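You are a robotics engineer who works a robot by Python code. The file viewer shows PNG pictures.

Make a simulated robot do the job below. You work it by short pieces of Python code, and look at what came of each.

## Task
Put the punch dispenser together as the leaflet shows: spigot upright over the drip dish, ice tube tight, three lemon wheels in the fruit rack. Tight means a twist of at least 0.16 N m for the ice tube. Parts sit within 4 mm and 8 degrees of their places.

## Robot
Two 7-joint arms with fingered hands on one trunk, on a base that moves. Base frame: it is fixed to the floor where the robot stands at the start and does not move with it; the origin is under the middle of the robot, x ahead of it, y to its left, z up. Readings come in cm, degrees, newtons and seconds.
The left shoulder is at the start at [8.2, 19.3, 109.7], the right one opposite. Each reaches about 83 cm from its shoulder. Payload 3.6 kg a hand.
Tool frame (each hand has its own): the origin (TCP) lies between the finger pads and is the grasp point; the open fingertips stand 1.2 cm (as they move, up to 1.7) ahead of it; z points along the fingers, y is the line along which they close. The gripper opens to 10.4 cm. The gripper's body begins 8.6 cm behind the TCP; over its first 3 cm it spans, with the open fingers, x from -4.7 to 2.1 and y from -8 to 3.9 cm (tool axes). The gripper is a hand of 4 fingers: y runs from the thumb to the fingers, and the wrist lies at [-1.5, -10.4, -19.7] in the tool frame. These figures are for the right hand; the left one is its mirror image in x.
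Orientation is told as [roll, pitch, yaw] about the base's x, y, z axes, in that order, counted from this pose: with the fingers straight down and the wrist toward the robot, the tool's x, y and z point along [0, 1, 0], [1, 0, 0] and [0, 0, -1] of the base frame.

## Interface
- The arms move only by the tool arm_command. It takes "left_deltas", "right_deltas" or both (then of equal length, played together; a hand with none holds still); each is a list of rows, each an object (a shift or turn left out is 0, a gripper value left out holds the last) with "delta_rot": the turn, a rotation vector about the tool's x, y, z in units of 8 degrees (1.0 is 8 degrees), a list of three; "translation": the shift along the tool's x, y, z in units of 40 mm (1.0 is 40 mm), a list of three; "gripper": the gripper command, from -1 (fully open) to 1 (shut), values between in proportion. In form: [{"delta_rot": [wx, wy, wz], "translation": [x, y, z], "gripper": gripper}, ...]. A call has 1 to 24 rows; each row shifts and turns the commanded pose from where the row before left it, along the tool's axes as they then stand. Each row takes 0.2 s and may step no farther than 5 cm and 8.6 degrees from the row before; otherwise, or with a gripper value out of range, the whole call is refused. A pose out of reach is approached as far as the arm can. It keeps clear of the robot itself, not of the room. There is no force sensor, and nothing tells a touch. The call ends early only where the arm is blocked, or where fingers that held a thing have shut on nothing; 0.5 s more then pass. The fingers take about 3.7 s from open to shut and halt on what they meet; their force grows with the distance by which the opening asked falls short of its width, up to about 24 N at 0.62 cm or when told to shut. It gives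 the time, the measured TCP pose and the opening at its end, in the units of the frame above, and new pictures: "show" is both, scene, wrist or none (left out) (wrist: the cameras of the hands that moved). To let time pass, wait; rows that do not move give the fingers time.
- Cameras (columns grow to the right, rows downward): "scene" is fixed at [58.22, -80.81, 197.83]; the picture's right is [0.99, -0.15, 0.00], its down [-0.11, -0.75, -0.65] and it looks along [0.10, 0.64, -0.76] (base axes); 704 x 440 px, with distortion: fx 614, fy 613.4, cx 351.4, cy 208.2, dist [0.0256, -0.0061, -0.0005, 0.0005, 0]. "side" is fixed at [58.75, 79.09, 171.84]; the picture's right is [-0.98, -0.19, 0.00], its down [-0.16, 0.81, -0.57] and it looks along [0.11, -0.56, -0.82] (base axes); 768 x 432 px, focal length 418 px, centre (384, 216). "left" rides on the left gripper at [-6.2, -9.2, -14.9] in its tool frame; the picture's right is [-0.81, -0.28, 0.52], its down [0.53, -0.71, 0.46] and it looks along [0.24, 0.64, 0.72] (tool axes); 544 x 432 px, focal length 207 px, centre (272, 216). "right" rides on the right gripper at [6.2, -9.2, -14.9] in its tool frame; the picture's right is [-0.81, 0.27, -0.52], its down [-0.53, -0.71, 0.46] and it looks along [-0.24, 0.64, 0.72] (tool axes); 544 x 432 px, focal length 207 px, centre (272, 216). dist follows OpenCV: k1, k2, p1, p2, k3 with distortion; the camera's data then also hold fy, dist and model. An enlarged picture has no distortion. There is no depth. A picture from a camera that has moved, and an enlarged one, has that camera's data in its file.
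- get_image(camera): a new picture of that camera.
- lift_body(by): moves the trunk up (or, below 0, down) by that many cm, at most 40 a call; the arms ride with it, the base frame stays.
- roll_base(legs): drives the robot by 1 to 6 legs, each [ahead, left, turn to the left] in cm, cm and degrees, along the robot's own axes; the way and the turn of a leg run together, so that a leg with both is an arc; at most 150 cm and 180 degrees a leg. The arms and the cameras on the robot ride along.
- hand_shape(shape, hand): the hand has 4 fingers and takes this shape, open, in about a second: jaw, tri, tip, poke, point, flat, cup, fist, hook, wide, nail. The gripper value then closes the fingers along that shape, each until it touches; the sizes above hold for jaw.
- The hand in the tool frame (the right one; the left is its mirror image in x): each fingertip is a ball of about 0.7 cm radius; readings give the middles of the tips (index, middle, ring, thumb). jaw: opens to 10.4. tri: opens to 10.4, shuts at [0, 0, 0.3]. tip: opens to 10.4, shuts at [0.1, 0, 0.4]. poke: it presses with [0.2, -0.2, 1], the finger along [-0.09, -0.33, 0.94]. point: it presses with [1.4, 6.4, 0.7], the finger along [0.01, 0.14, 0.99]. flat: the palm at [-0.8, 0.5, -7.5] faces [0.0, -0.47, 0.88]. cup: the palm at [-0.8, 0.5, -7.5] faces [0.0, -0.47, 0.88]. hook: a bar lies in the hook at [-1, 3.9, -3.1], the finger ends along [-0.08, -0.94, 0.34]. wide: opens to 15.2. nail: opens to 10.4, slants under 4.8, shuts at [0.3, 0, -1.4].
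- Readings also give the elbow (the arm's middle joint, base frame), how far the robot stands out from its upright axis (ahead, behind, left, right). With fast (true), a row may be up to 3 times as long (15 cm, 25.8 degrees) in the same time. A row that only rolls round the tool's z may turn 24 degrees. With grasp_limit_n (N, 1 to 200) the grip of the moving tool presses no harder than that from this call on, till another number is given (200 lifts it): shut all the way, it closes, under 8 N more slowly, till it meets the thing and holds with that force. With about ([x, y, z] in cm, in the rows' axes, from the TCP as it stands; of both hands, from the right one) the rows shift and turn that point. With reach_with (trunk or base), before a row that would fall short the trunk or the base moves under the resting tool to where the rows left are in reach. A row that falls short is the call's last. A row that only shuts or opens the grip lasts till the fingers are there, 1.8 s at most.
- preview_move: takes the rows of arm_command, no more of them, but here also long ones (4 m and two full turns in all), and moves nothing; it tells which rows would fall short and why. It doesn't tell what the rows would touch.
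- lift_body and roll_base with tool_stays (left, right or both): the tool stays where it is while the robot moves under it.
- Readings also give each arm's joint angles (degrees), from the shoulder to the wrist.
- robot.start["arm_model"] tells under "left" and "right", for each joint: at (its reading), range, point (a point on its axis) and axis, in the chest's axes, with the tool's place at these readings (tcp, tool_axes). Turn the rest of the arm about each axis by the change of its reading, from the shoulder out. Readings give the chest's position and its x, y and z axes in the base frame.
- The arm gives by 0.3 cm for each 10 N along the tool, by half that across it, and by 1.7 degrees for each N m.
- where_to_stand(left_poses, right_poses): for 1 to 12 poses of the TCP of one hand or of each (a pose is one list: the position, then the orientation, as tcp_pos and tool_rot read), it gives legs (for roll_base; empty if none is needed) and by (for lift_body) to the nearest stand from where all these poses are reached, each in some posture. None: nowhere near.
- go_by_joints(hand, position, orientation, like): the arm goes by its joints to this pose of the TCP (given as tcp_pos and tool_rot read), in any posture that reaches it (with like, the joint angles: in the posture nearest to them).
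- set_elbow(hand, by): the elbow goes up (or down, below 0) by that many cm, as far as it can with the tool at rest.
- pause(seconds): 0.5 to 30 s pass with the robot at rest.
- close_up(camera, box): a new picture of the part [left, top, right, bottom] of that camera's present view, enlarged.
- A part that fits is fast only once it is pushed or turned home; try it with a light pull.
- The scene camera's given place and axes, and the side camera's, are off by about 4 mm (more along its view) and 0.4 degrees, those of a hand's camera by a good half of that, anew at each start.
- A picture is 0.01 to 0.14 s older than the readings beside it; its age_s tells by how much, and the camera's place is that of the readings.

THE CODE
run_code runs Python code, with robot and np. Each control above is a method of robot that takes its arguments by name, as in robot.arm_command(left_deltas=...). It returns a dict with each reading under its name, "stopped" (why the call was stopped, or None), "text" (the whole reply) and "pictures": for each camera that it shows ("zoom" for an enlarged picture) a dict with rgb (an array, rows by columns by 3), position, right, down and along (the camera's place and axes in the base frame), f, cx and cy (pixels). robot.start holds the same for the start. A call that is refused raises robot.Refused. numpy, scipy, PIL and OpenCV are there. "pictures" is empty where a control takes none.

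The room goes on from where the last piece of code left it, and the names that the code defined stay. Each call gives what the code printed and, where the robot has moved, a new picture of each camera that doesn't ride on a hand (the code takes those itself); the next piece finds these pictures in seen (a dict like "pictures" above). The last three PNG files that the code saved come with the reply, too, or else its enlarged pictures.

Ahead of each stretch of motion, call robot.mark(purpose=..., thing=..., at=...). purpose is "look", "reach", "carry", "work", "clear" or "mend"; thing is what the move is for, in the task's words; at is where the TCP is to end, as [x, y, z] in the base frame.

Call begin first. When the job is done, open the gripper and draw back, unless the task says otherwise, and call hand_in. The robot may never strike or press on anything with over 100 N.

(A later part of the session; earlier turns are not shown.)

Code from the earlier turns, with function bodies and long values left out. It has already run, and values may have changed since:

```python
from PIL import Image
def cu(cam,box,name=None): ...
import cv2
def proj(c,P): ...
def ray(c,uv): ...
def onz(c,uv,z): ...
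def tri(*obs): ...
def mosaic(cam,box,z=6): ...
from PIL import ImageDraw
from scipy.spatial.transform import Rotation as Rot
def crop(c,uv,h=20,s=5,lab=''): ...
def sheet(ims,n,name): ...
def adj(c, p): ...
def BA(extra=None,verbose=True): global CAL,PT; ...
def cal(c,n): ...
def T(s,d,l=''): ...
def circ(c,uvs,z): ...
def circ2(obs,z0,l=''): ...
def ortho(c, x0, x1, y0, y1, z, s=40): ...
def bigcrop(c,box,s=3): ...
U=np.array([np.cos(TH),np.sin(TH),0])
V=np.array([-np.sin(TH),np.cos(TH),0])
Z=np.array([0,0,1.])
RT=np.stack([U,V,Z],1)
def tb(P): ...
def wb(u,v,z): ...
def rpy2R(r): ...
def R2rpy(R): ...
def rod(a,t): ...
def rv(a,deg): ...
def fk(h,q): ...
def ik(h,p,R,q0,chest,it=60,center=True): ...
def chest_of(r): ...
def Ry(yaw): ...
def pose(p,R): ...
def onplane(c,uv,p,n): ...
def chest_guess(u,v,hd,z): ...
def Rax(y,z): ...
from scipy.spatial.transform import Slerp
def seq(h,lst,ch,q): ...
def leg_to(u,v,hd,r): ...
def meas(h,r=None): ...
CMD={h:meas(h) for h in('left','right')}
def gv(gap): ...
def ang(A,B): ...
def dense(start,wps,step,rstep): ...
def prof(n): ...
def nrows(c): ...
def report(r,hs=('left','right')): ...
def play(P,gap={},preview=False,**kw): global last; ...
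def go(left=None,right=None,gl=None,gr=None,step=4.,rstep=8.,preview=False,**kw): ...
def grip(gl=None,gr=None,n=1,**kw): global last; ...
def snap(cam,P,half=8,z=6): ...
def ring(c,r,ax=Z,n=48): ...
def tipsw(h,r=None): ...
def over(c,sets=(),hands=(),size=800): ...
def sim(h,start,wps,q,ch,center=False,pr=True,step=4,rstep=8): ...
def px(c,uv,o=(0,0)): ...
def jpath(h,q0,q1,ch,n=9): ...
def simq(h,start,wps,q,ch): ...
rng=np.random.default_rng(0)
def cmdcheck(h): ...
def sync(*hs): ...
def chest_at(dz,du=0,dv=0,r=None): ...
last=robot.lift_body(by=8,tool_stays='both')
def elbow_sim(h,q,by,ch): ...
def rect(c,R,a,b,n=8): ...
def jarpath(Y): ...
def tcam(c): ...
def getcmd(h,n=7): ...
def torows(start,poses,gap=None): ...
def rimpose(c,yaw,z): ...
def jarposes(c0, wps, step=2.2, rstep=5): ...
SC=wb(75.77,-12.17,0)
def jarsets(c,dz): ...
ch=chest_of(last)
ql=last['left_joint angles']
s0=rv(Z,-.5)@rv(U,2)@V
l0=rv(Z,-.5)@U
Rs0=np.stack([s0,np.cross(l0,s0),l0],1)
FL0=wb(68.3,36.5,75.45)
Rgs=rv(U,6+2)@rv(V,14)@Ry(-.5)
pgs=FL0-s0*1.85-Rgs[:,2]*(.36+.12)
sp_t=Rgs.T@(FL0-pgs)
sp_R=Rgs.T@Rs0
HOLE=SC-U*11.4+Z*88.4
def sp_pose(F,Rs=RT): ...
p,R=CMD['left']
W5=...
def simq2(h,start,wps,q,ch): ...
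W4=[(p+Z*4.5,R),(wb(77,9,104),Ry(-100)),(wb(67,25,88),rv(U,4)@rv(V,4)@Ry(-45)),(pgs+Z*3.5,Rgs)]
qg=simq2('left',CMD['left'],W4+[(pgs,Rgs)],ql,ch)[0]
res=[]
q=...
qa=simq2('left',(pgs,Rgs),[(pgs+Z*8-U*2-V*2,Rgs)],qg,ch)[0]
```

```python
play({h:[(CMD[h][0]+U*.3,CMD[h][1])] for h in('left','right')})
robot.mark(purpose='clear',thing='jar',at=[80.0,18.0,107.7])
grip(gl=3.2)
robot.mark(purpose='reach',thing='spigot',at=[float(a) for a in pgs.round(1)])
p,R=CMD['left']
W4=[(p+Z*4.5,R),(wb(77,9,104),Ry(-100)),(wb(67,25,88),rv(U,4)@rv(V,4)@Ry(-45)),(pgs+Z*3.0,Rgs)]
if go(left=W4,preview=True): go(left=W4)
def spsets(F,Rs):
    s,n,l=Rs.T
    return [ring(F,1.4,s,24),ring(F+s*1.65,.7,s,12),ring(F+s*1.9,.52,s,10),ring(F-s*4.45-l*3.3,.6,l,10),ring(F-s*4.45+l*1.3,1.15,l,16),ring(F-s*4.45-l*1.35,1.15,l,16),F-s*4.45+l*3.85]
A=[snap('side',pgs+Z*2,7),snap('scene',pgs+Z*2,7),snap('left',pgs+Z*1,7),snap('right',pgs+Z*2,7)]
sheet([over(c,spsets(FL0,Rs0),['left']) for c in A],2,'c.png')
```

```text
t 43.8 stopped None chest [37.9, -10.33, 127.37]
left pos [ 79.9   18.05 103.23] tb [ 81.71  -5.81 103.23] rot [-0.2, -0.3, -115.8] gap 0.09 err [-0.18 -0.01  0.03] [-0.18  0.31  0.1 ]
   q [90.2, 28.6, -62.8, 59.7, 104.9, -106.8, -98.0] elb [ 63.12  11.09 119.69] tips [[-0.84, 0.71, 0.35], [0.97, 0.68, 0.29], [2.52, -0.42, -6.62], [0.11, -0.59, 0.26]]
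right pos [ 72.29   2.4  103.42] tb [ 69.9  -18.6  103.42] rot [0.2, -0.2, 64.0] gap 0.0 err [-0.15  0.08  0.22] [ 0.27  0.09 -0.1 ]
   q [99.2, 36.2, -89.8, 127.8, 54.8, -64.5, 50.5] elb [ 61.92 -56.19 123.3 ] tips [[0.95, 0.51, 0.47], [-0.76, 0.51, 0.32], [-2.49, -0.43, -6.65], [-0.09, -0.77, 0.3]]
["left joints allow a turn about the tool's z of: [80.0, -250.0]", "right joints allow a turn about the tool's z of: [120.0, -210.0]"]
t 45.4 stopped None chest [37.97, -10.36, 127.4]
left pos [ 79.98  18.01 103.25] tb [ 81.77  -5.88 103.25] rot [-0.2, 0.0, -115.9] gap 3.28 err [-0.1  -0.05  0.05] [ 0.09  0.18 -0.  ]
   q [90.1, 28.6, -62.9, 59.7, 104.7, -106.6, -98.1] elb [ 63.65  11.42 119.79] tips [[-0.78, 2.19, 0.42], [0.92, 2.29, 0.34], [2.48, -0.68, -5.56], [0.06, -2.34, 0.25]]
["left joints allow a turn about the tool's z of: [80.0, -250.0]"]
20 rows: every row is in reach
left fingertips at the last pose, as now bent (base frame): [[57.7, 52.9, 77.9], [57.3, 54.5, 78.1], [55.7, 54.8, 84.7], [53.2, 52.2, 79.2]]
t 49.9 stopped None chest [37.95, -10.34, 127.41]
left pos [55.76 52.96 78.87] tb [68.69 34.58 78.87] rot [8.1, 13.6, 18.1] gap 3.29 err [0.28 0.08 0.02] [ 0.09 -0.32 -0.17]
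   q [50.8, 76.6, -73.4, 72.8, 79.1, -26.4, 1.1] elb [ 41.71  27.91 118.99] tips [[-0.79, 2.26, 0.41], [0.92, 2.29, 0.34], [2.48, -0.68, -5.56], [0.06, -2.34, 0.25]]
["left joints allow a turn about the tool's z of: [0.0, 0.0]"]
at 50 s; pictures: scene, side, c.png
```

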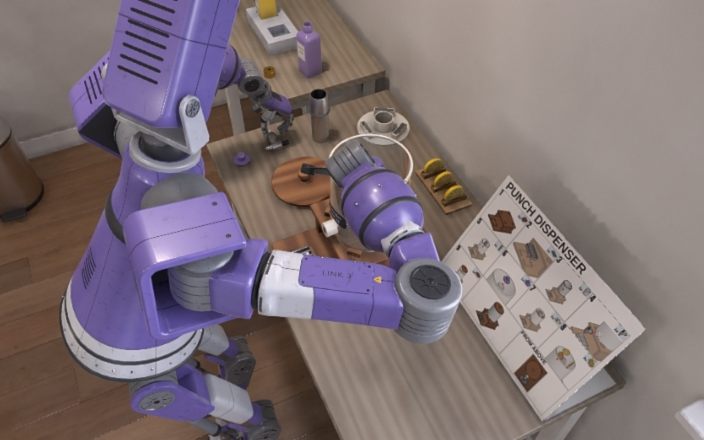

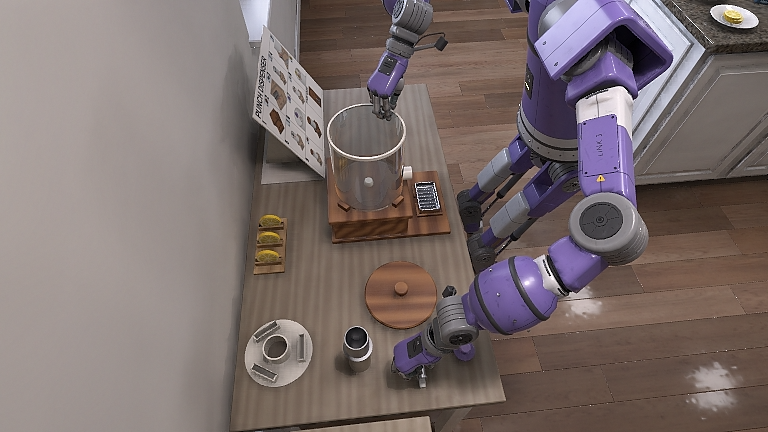

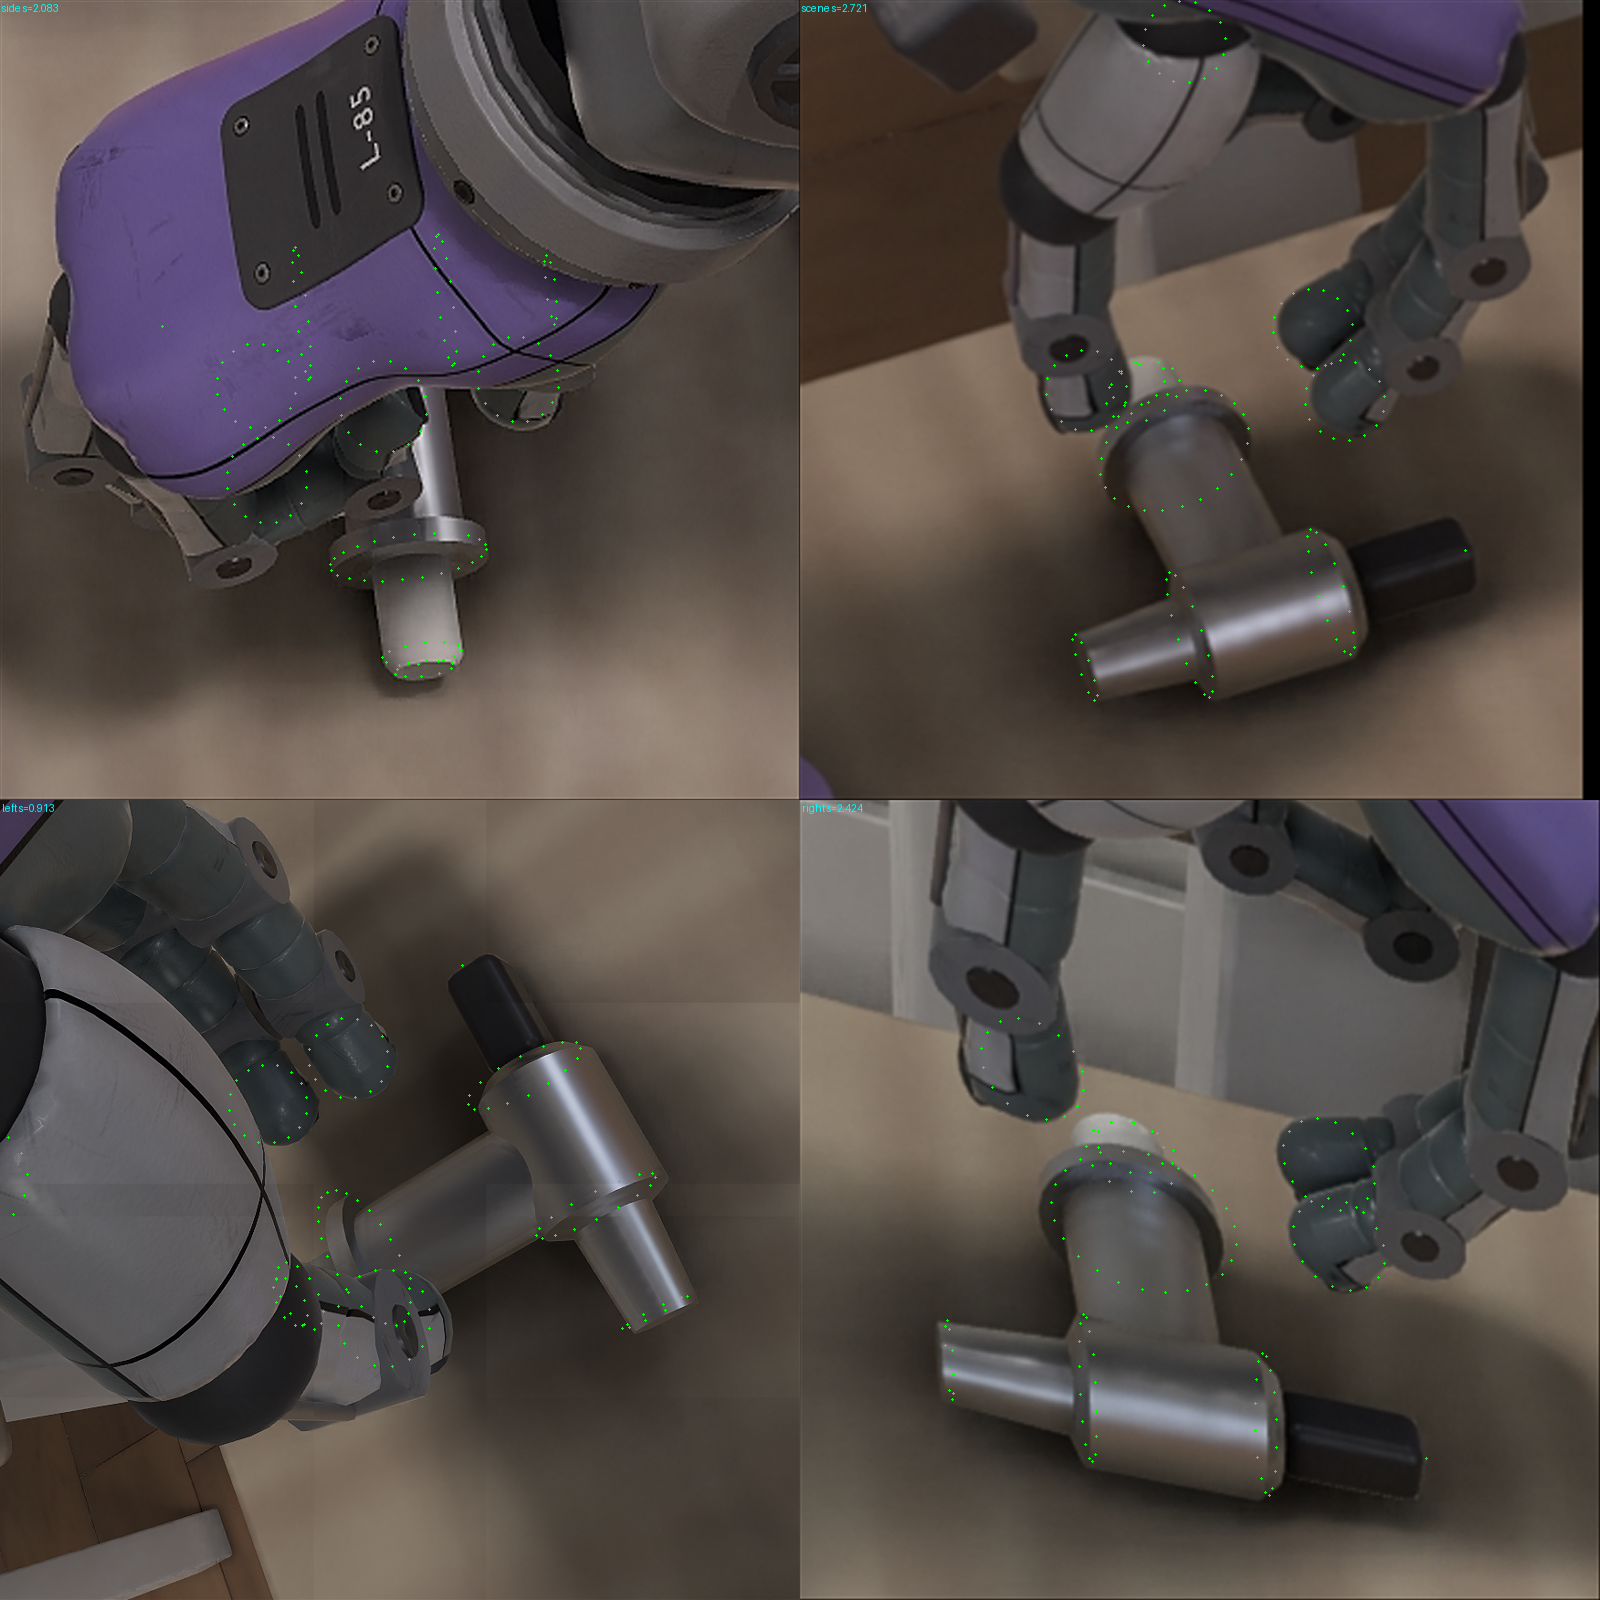

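```python
go(left=[(pgs-U*.2-V*.08,Rgs)],step=1.2)
grip(gl=.8,grasp_limit_n=200)
A=[snap('side',pgs+Z*1,6),snap('scene',pgs+Z*1,6),snap('left',pgs,7),snap('right',pgs+Z*1,6)]
sheet([over(c,spsets(FL0,Rs0),['left']) for c in A],2,'c.png')
```

```text
t 51.2 stopped None chest [37.8, -10.31, 127.44]
left pos [55.36 52.83 75.94] tb [68.27 34.57 75.94] rot [8.2, 14.0, 18.4] gap 3.29 err [0.04 0.08 0.09] [0.05 0.09 0.1 ]
   q [51.7, 72.7, -78.1, 67.1, 81.8, -22.7, -1.4] elb [ 42.73  27.44 117.57] tips [[-0.79, 2.26, 0.41], [0.92, 2.29, 0.34], [2.48, -0.68, -5.56], [0.06, -2.34, 0.25]]
["left joints allow a turn about the tool's z of: [0.0, 0.0]"]
t 52.3 stopped None chest [37.85, -10.32, 127.44]
left pos [55.41 52.84 75.97] tb [68.32 34.57 75.97] rot [8.3, 14.0, 18.3] gap 1.82 err [0.09 0.09 0.12] [ 0.15  0.12 -0.02]
   q [51.7, 72.7, -78.1, 67.1, 81.6, -22.8, -1.3] elb [ 42.73  27.44 117.57] tips [[-0.9, 1.48, 0.29], [0.88, 1.48, 0.29], [2.43, -0.74, -6.04], [0.04, -1.41, 0.21]]
["left joints allow a turn about the tool's z of: [0.0, 0.0]"]
at 52 s; pictures: scene, side, c.png
```

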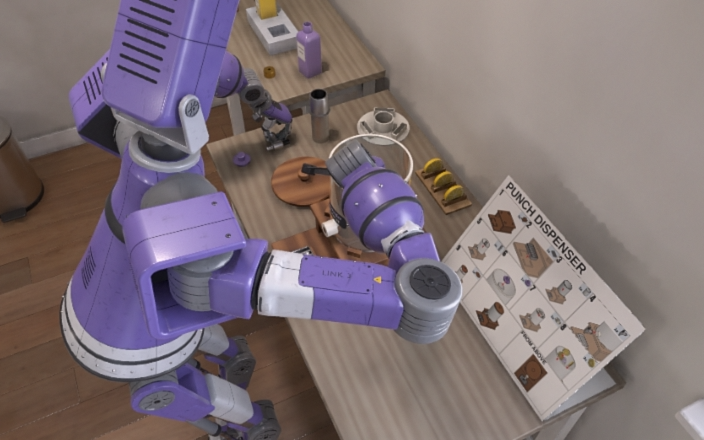

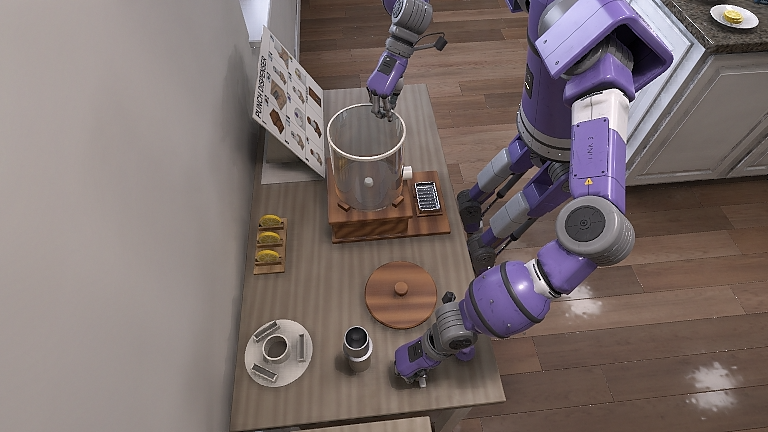

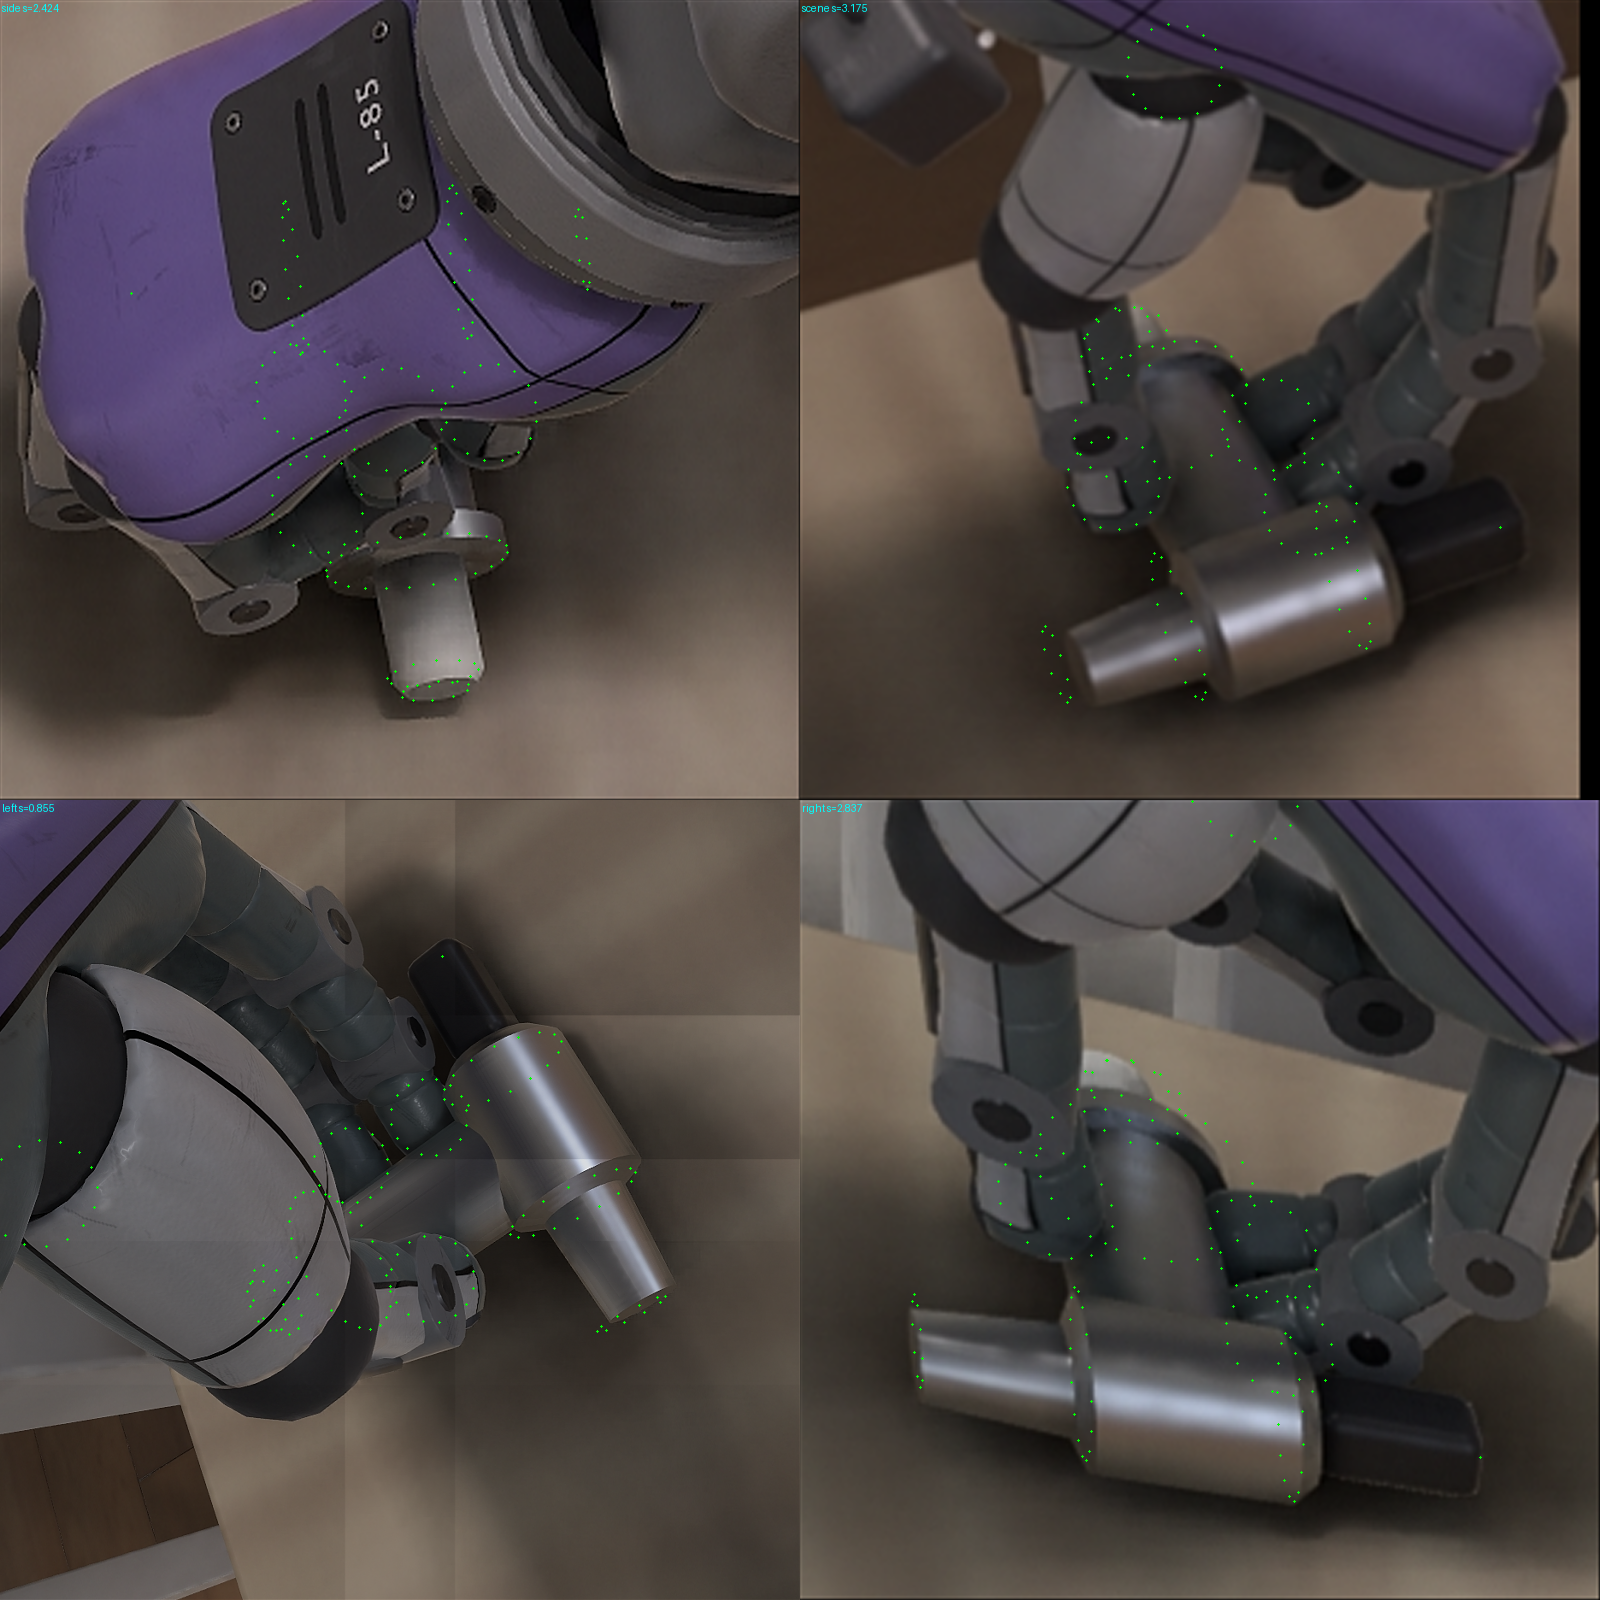

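```python
p,R=meas('left');sp_t=R.T@(FL0-p);sp_R=R.T@rv(Z,2.6)@Rs0
ch=chest_of(last);ql=last['left_joint angles'];p,R=CMD['left']
def mk(x): return [(p+Z*4,R),(wb(*x[:3]),rv(U,x[4])@rv(V,x[5])@Ry(x[3])),sp_pose(HOLE-U*6+V*5+Z*1.5),sp_pose(HOLE-U*3.6)]
res=[]
for i in range(600):
    x=rng.uniform([58,10,84,-60,-25,-40],[68,26,90,0,15,0])
    q,w,mm,m6,c=simq2('left',CMD['left'],mk(x),ql,ch)
    res.append((w<.5 and mm>15,c,x,q))
ok=np.array([r[0] for r in res]);X=np.array([r[2] for r in res]);Xn=(X-X.mean(0))/X.std(0);print(ok.mean())
sc=np.array([ok[np.argsort(np.linalg.norm(Xn-a,axis=1))[:15]].mean() for a in Xn])
for i in np.argsort(-sc+np.array([r[1] for r in res])*.04)[:6]:
    print(sc[i],res[i][0],round(res[i][1]),np.round(X[i]),np.round(res[i][3]));go(left=mk(X[i]),preview=True)
```

```text
0.15666666666666668
0.6 True 19 [ 60.  19.  86. -29.  -5. -32.] [ 46.  50. -93.  76.  17.  83.  18.]
20 rows: every row is in reach
left fingertips at the last pose, as now bent (base frame): [[59.1, 5.0, 89.7], [60.6, 5.7, 89.8], [59.6, 12.5, 89.3], [59.7, 6.1, 87.0]]
0.6 True 19 [ 60.  17.  86. -19. -14. -36.] [ 47.  49. -95.  76.  18.  83.  17.]
21 rows: every row is in reach
left fingertips at the last pose, as now bent (base frame): [[59.1, 5.0, 89.7], [60.6, 5.6, 89.8], [59.6, 12.4, 89.3], [59.7, 6.1, 87.0]]
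0.6 True 19 [ 62.  16.  87. -24. -14. -38.] [ 47.  49. -95.  76.  18.  83.  17.]
21 rows: every row is in reach
left fingertips at the last pose, as now bent (base frame): [[59.0, 5.0, 89.8], [60.6, 5.7, 89.9], [59.6, 12.5, 89.3], [59.7, 6.1, 87.0]]
0.6 True 19 [ 61.  18.  85.  -7. -21. -27.] [ 48.  49. -96.  76.  18.  84.  17.]
21 rows: every row is in reach
left fingertips at the last pose, as now bent (base frame): [[59.1, 5.0, 89.7], [60.6, 5.7, 89.8], [59.6, 12.5, 89.2], [59.7, 6.1, 87.0]]
0.6 True 20 [ 60.  18.  85.  -7. -18. -36.] [ 48.  49. -96.  76.  18.  83.  17.]
21 rows: every row is in reach
left fingertips at the last pose, as now bent (base frame): [[59.1, 5.0, 89.8], [60.6, 5.7, 89.8], [59.6, 12.5, 89.3], [59.7, 6.1, 87.0]]
0.6 False 20 [ 60.  14.  85.  -3. -17. -33.] [ 49.  49. -97.  76.  19.  84.  16.]
22 rows: every row is in reach
left fingertips at the last pose, as now bent (base frame): [[59.1, 5.0, 89.7], [60.6, 5.7, 89.8], [59.6, 12.5, 89.3], [59.7, 6.1, 87.0]]
at 52 s; pictures: scene, side
```

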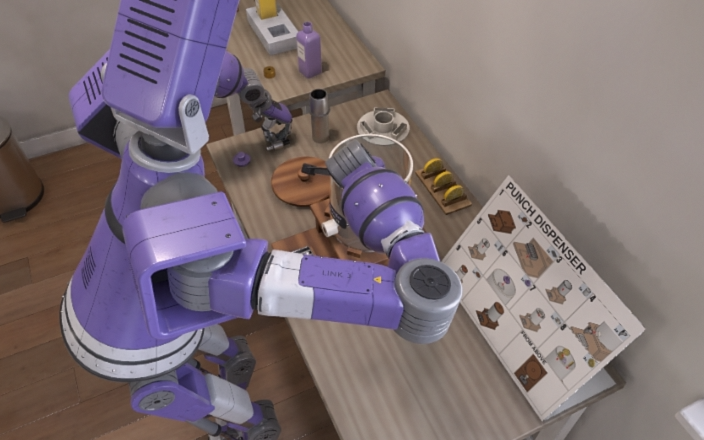

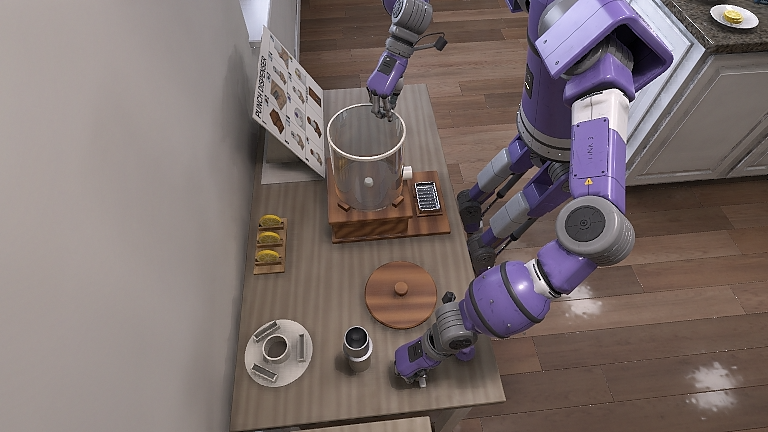

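```python
def bosssets(H,a=U): return [ring(H,1.7,a,28),ring(H,.75,a,14),ring(H+a*2.3,1.7,a,28)]
AB=[snap('side',HOLE+U,5),snap('scene',HOLE+U,5),snap('right',HOLE+U,5),snap('side',SC+Z*95,17)]
sheet([over(c,bosssets(HOLE)+jarsets(SC,10.8)[:3]) for c in AB],2,'d.png')
W5=mk([61,17,86,-24,-12,-34])
_=sim('left',CMD['left'],W5,ql,ch)
robot.mark(purpose='carry',thing='spigot',at=[float(a) for a in sp_pose(HOLE)[0].round(1)])
if go(left=W5,preview=True): go(left=W5)
def sp_now():
    p,R=meas('left');return p+R@sp_t,R@sp_R
pc=HOLE-U*3.5
A=[snap('side',pc,7),snap('scene',pc,7),snap('right',pc,7),snap('left',pc,8)]
sheet([over(c,spsets(*sp_now())+bosssets(HOLE)) for c in A],2,'c.png')
```

```text
[ 53  76 -78  72  80 -24   2] e 0.0 m 69 tcp [68. 35. 78.] elb [ 42.  28. 119.] wr [63. 33. 99.]
[ 52  81 -77  78  82 -21   0] e 0.0 m 66 tcp [68. 34. 81.] elb [ 40.  29. 121.] wr [ 61.  33. 102.]
[ 49  86 -78  84  89 -10  -7] e 0.0 m 60 tcp [68. 33. 82.] elb [ 38.  29. 123.] wr [ 58.  33. 102.]
[ 44  90 -80  91  67   3  16] e 0.0 m 53 tcp [67. 31. 83.] elb [ 37.  30. 125.] wr [ 55.  32. 102.]
[ 43  93 -84  97  84  16  -3] e 0.0 m 47 tcp [65. 28. 84.] elb [ 36.  30. 126.] wr [ 52.  31. 101.]
[ 40  94 -88 101  85  29  -8] e 0.0 m 43 tcp [64. 25. 85.] elb [ 36.  30. 126.] wr [ 48.  29. 100.]
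[ 38  93 -91 104  83  41 -11] e 0.0 m 40 tcp [62. 21. 85.] elb [ 36.  30. 126.] wr [46. 27. 99.]
[ 35  91 -94 105  80  52 -13] e 0.0 m 39 tcp [61. 18. 86.] elb [ 36.  30. 124.] wr [43. 25. 97.]
[ 34  89 -95 104  73  58 -11] e 0.0 m 40 tcp [61. 16. 86.] elb [ 36.  30. 123.] wr [42. 25. 95.]
[ 34  87 -95 101  64  61  -6] e 0.0 m 43 tcp [60. 13. 87.] elb [ 36.  29. 122.] wr [43. 25. 95.]
[ 35  85 -95  99  57  65  -2] e 0.0 m 45 tcp [59. 11. 87.] elb [ 37.  29. 121.] wr [43. 25. 93.]
[ 35  82 -95  97  49  68   2] e 0.0 m 47 tcp [59.  8. 88.] elb [ 37.  29. 120.] wr [44. 25. 92.]
[ 36  80 -95  94  43  72   5] e 0.0 m 43 tcp [58.  6. 88.] elb [ 38.  29. 119.] wr [45. 24. 91.]
[ 38  76 -95  91  37  75   8] e 0.0 m 40 tcp [58.  4. 89.] elb [ 39.  28. 117.] wr [47. 23. 90.]
[ 40  72 -95  89  31  78  11] e 0.0 m 37 tcp [57.  1. 89.] elb [ 40.  27. 116.] wr [49. 22. 89.]
[ 42  68 -95  86  26  81  13] e 0.0 m 34 tcp [57. -1. 90.] elb [ 41.  26. 114.] wr [51. 20. 87.]
[ 44  63 -95  83  21  85  15] e 0.0 m 30 tcp [57. -4. 90.] elb [ 43.  25. 112.] wr [53. 18. 86.]
[ 46  57 -95  79  17  88  17] e 0.0 m 27 tcp [56. -6. 90.] elb [ 44.  23. 110.] wr [56. 15. 85.]
[ 47  52 -95  78  17  84  17] e 0.0 m 31 tcp [ 58. -10.  89.] elb [ 46.  21. 108.] wr [57. 12. 84.]
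[ 47  49 -94  76  17  83  18] e 0.0 m 32 tcp [ 59. -12.  88.] elb [ 46.  20. 107.] wr [58. 10. 83.]
20 rows: every row is in reach
left fingertips at the last pose, as now bent (base frame): [[59.0, 5.0, 89.8], [60.6, 5.7, 89.8], [59.6, 12.5, 89.3], [59.7, 6.1, 87.0]]
t 58.1 stopped None chest [37.92, -10.39, 127.42]
left pos [60.12  5.87 88.58] tb [ 59.25 -11.76  88.58] rot [10.4, -76.2, -77.6] gap 1.68 err [ 0.42 -0.05  0.23] [-0.23  0.04 -0.36]
   q [7.7, 17.2, -1.0, 75.6, 130.5, -97.9, -114.6] elb [33.49  7.24 97.17] tips [[-0.8, 1.42, 0.3], [0.84, 1.31, 0.28], [2.57, -0.33, -6.47], [0.15, -1.45, 0.19]]
["left joints allow a turn about the tool's z of: [80.0, -140.0]"]
at 58 s; pictures: scene, side, d.png, c.png
```

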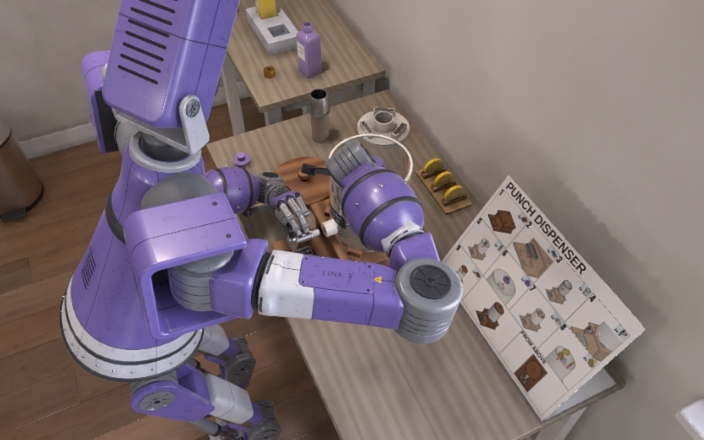

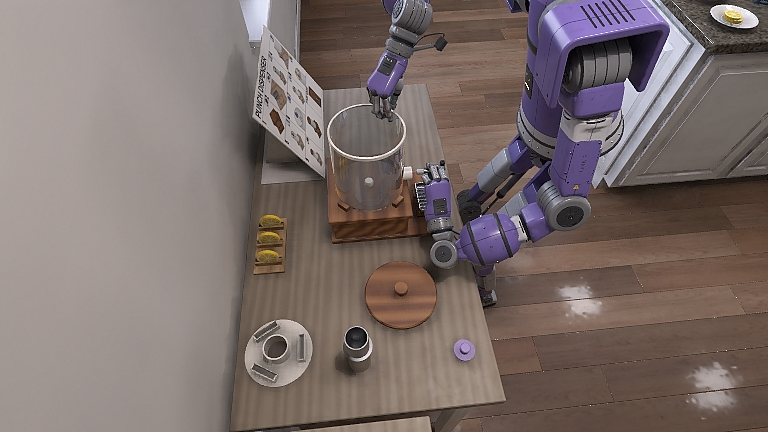

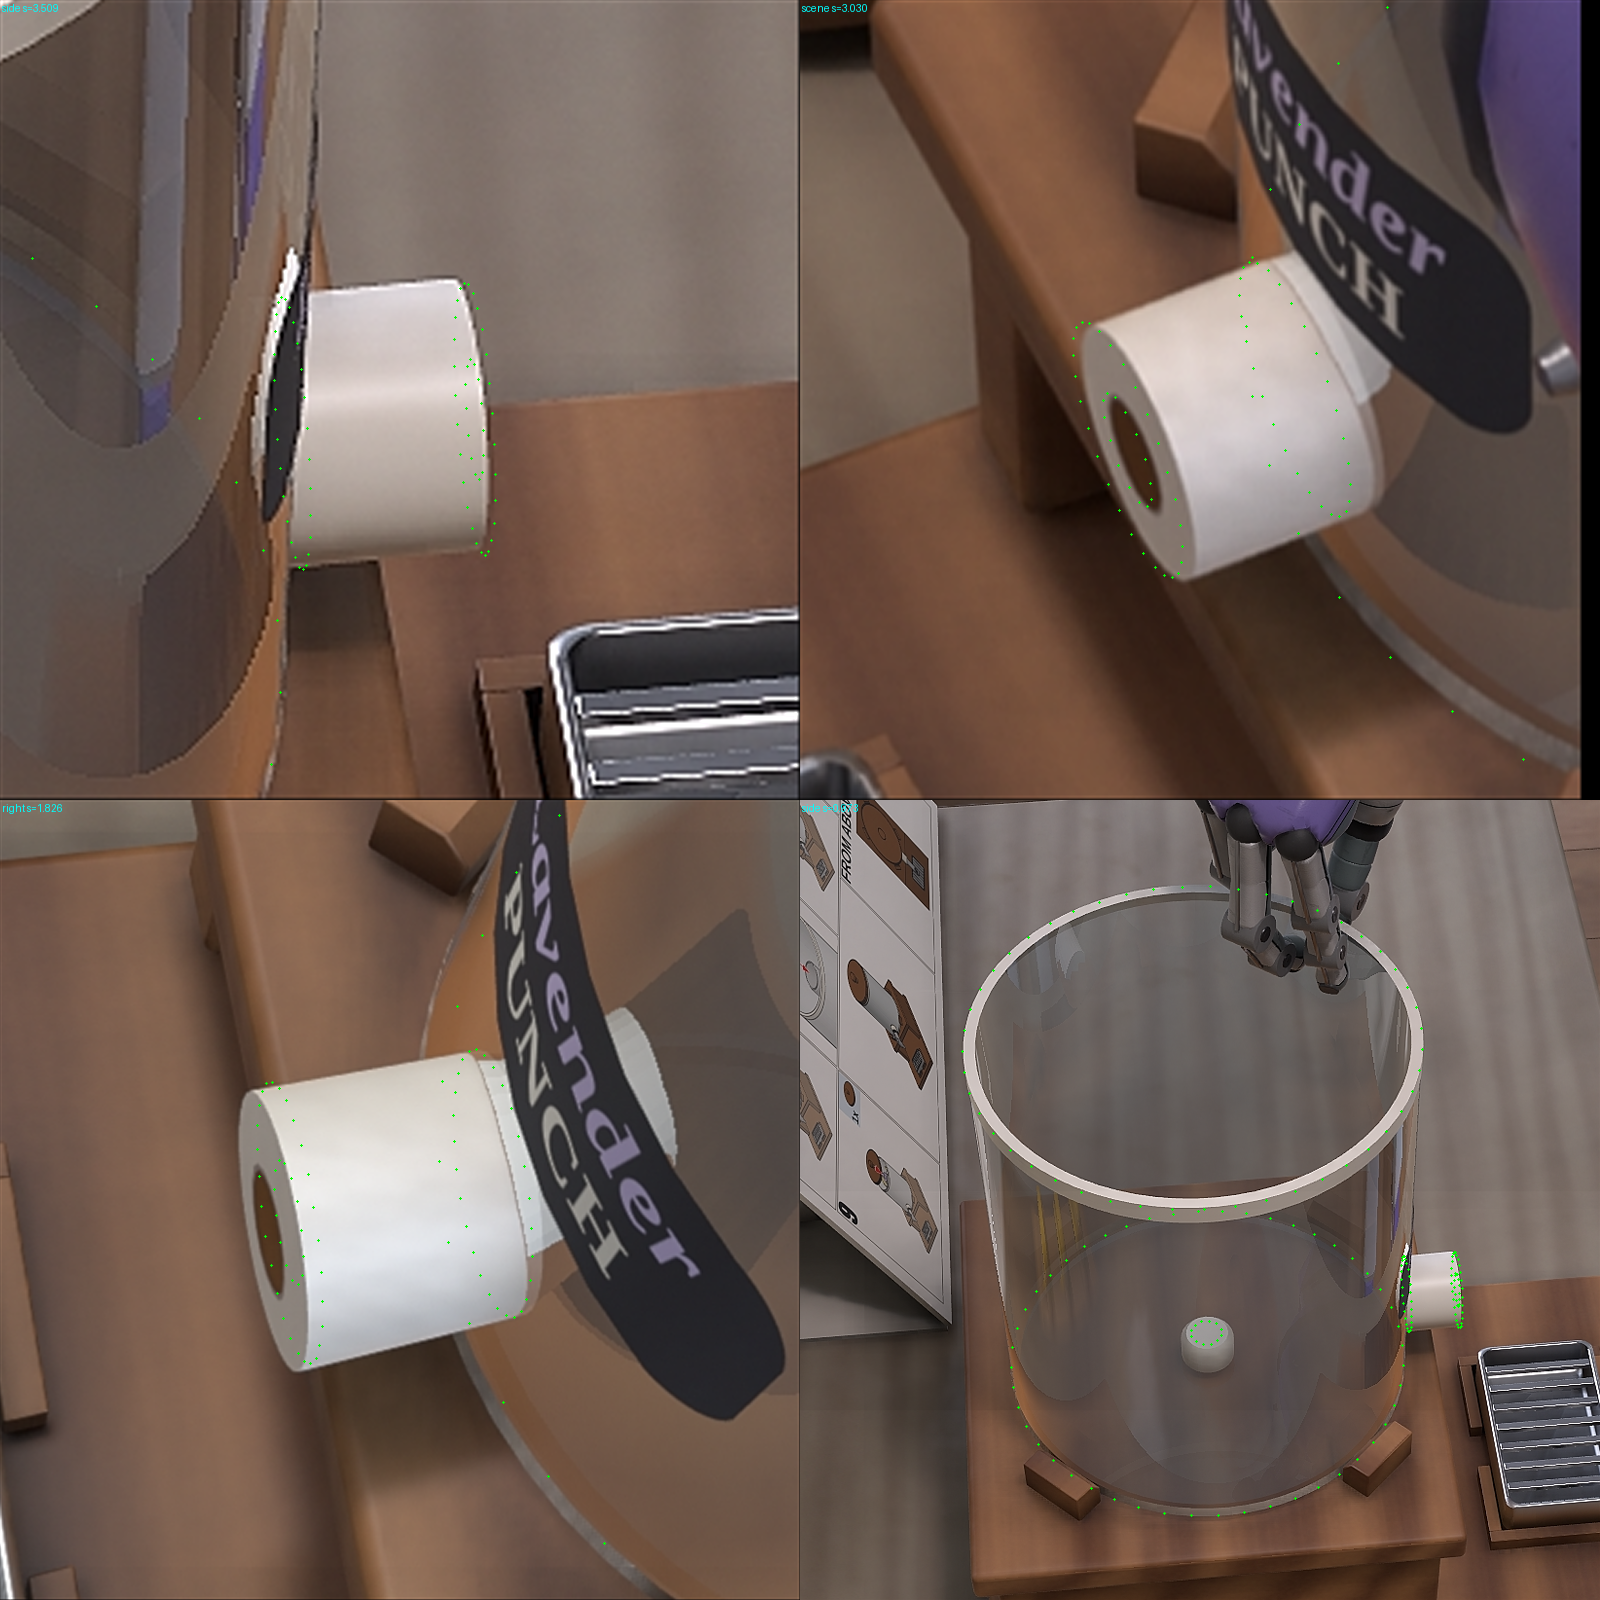

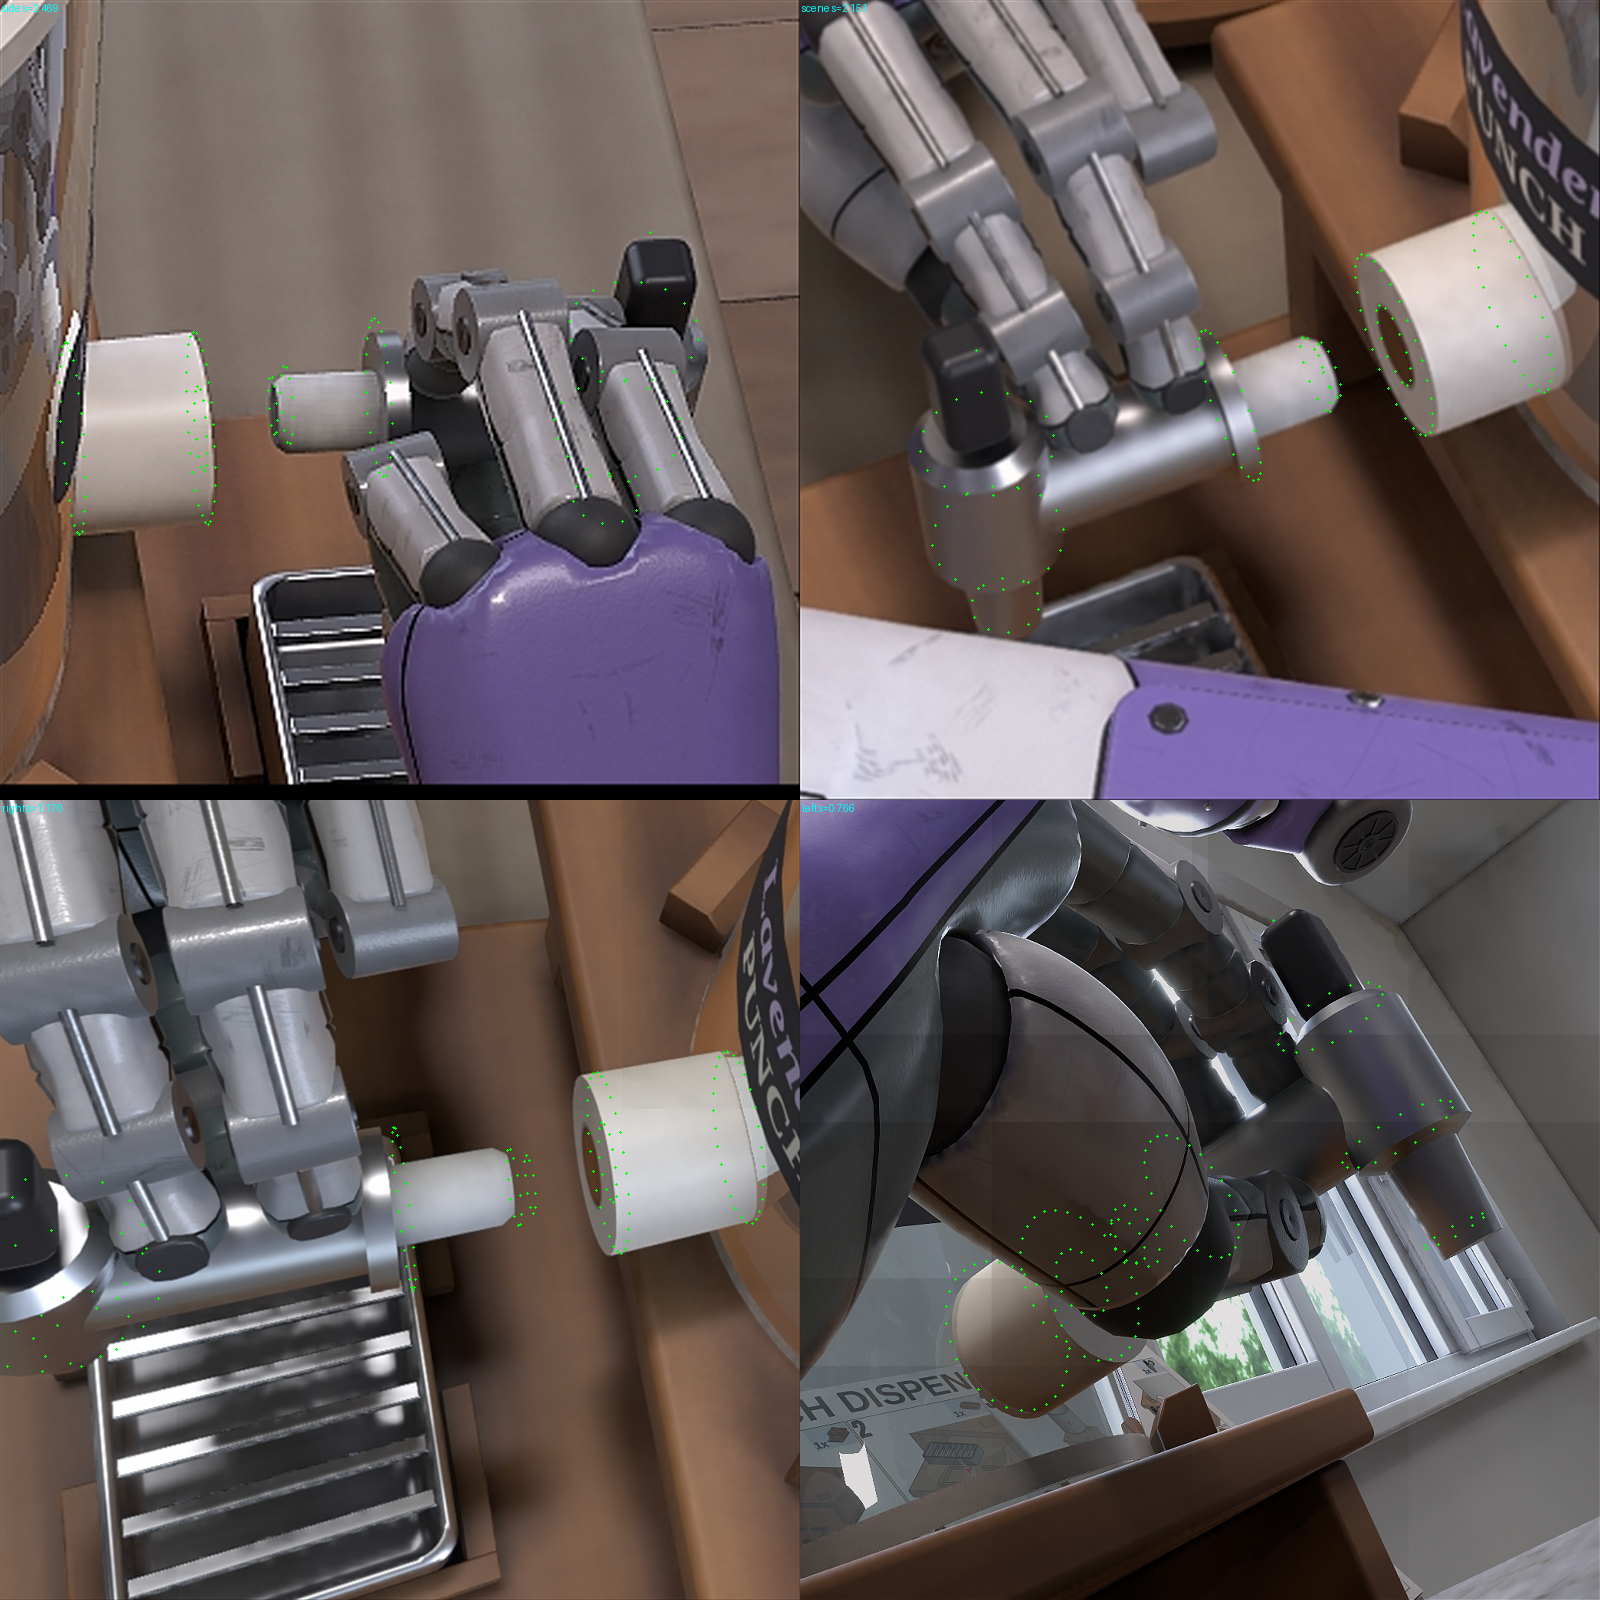

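```python
def axview(c,P,a,s0,s1,w,s=110):
    d=P-c['position'];n=np.cross(d,a);n/=np.linalg.norm(n)
    xs=np.arange(s0,s1,1/s);ys=np.arange(w,-w,-1/s);Y,X=np.meshgrid(ys,xs,indexing='ij')
    uv=proj(c,P+X[...,None]*a+Y[...,None]*n).astype(np.float32)
    im=Image.fromarray(cv2.remap(c['rgb'],uv[...,0],uv[...,1],cv2.INTER_CUBIC));dr=ImageDraw.Draw(im)
    for x in np.arange(np.ceil(s0),s1,1):
        dr.text(((x-s0)*s,12),'%g'%x,fill=(0,255,255))
        for y in np.arange(-np.floor(w),w,.5):
            u,v=(x-s0)*s,(w-y)*s;dr.ellipse([u-1.5,v-1.5,u+1.5,v+1.5],fill=(255,0,0) if y==0 else(0,200,0))
    dr.text((2,0),'%s n=%s'%(c.get('cam'),tb(n)),fill=(0,255,255));print(c.get('cam'),tb(n))
    return np.array(im)
HOLE=HOLE+U*.08-V*.04
sheet([axview(c,HOLE,U,-10,3,2.5,120) for c in A[:3]],1,'c.png')
```

```text
side [ 0.   -0.76  0.65]
scene [-0.  -0.8 -0.6]
right [-0.   -0.96 -0.29]
at 58 s; pictures: c.png
```

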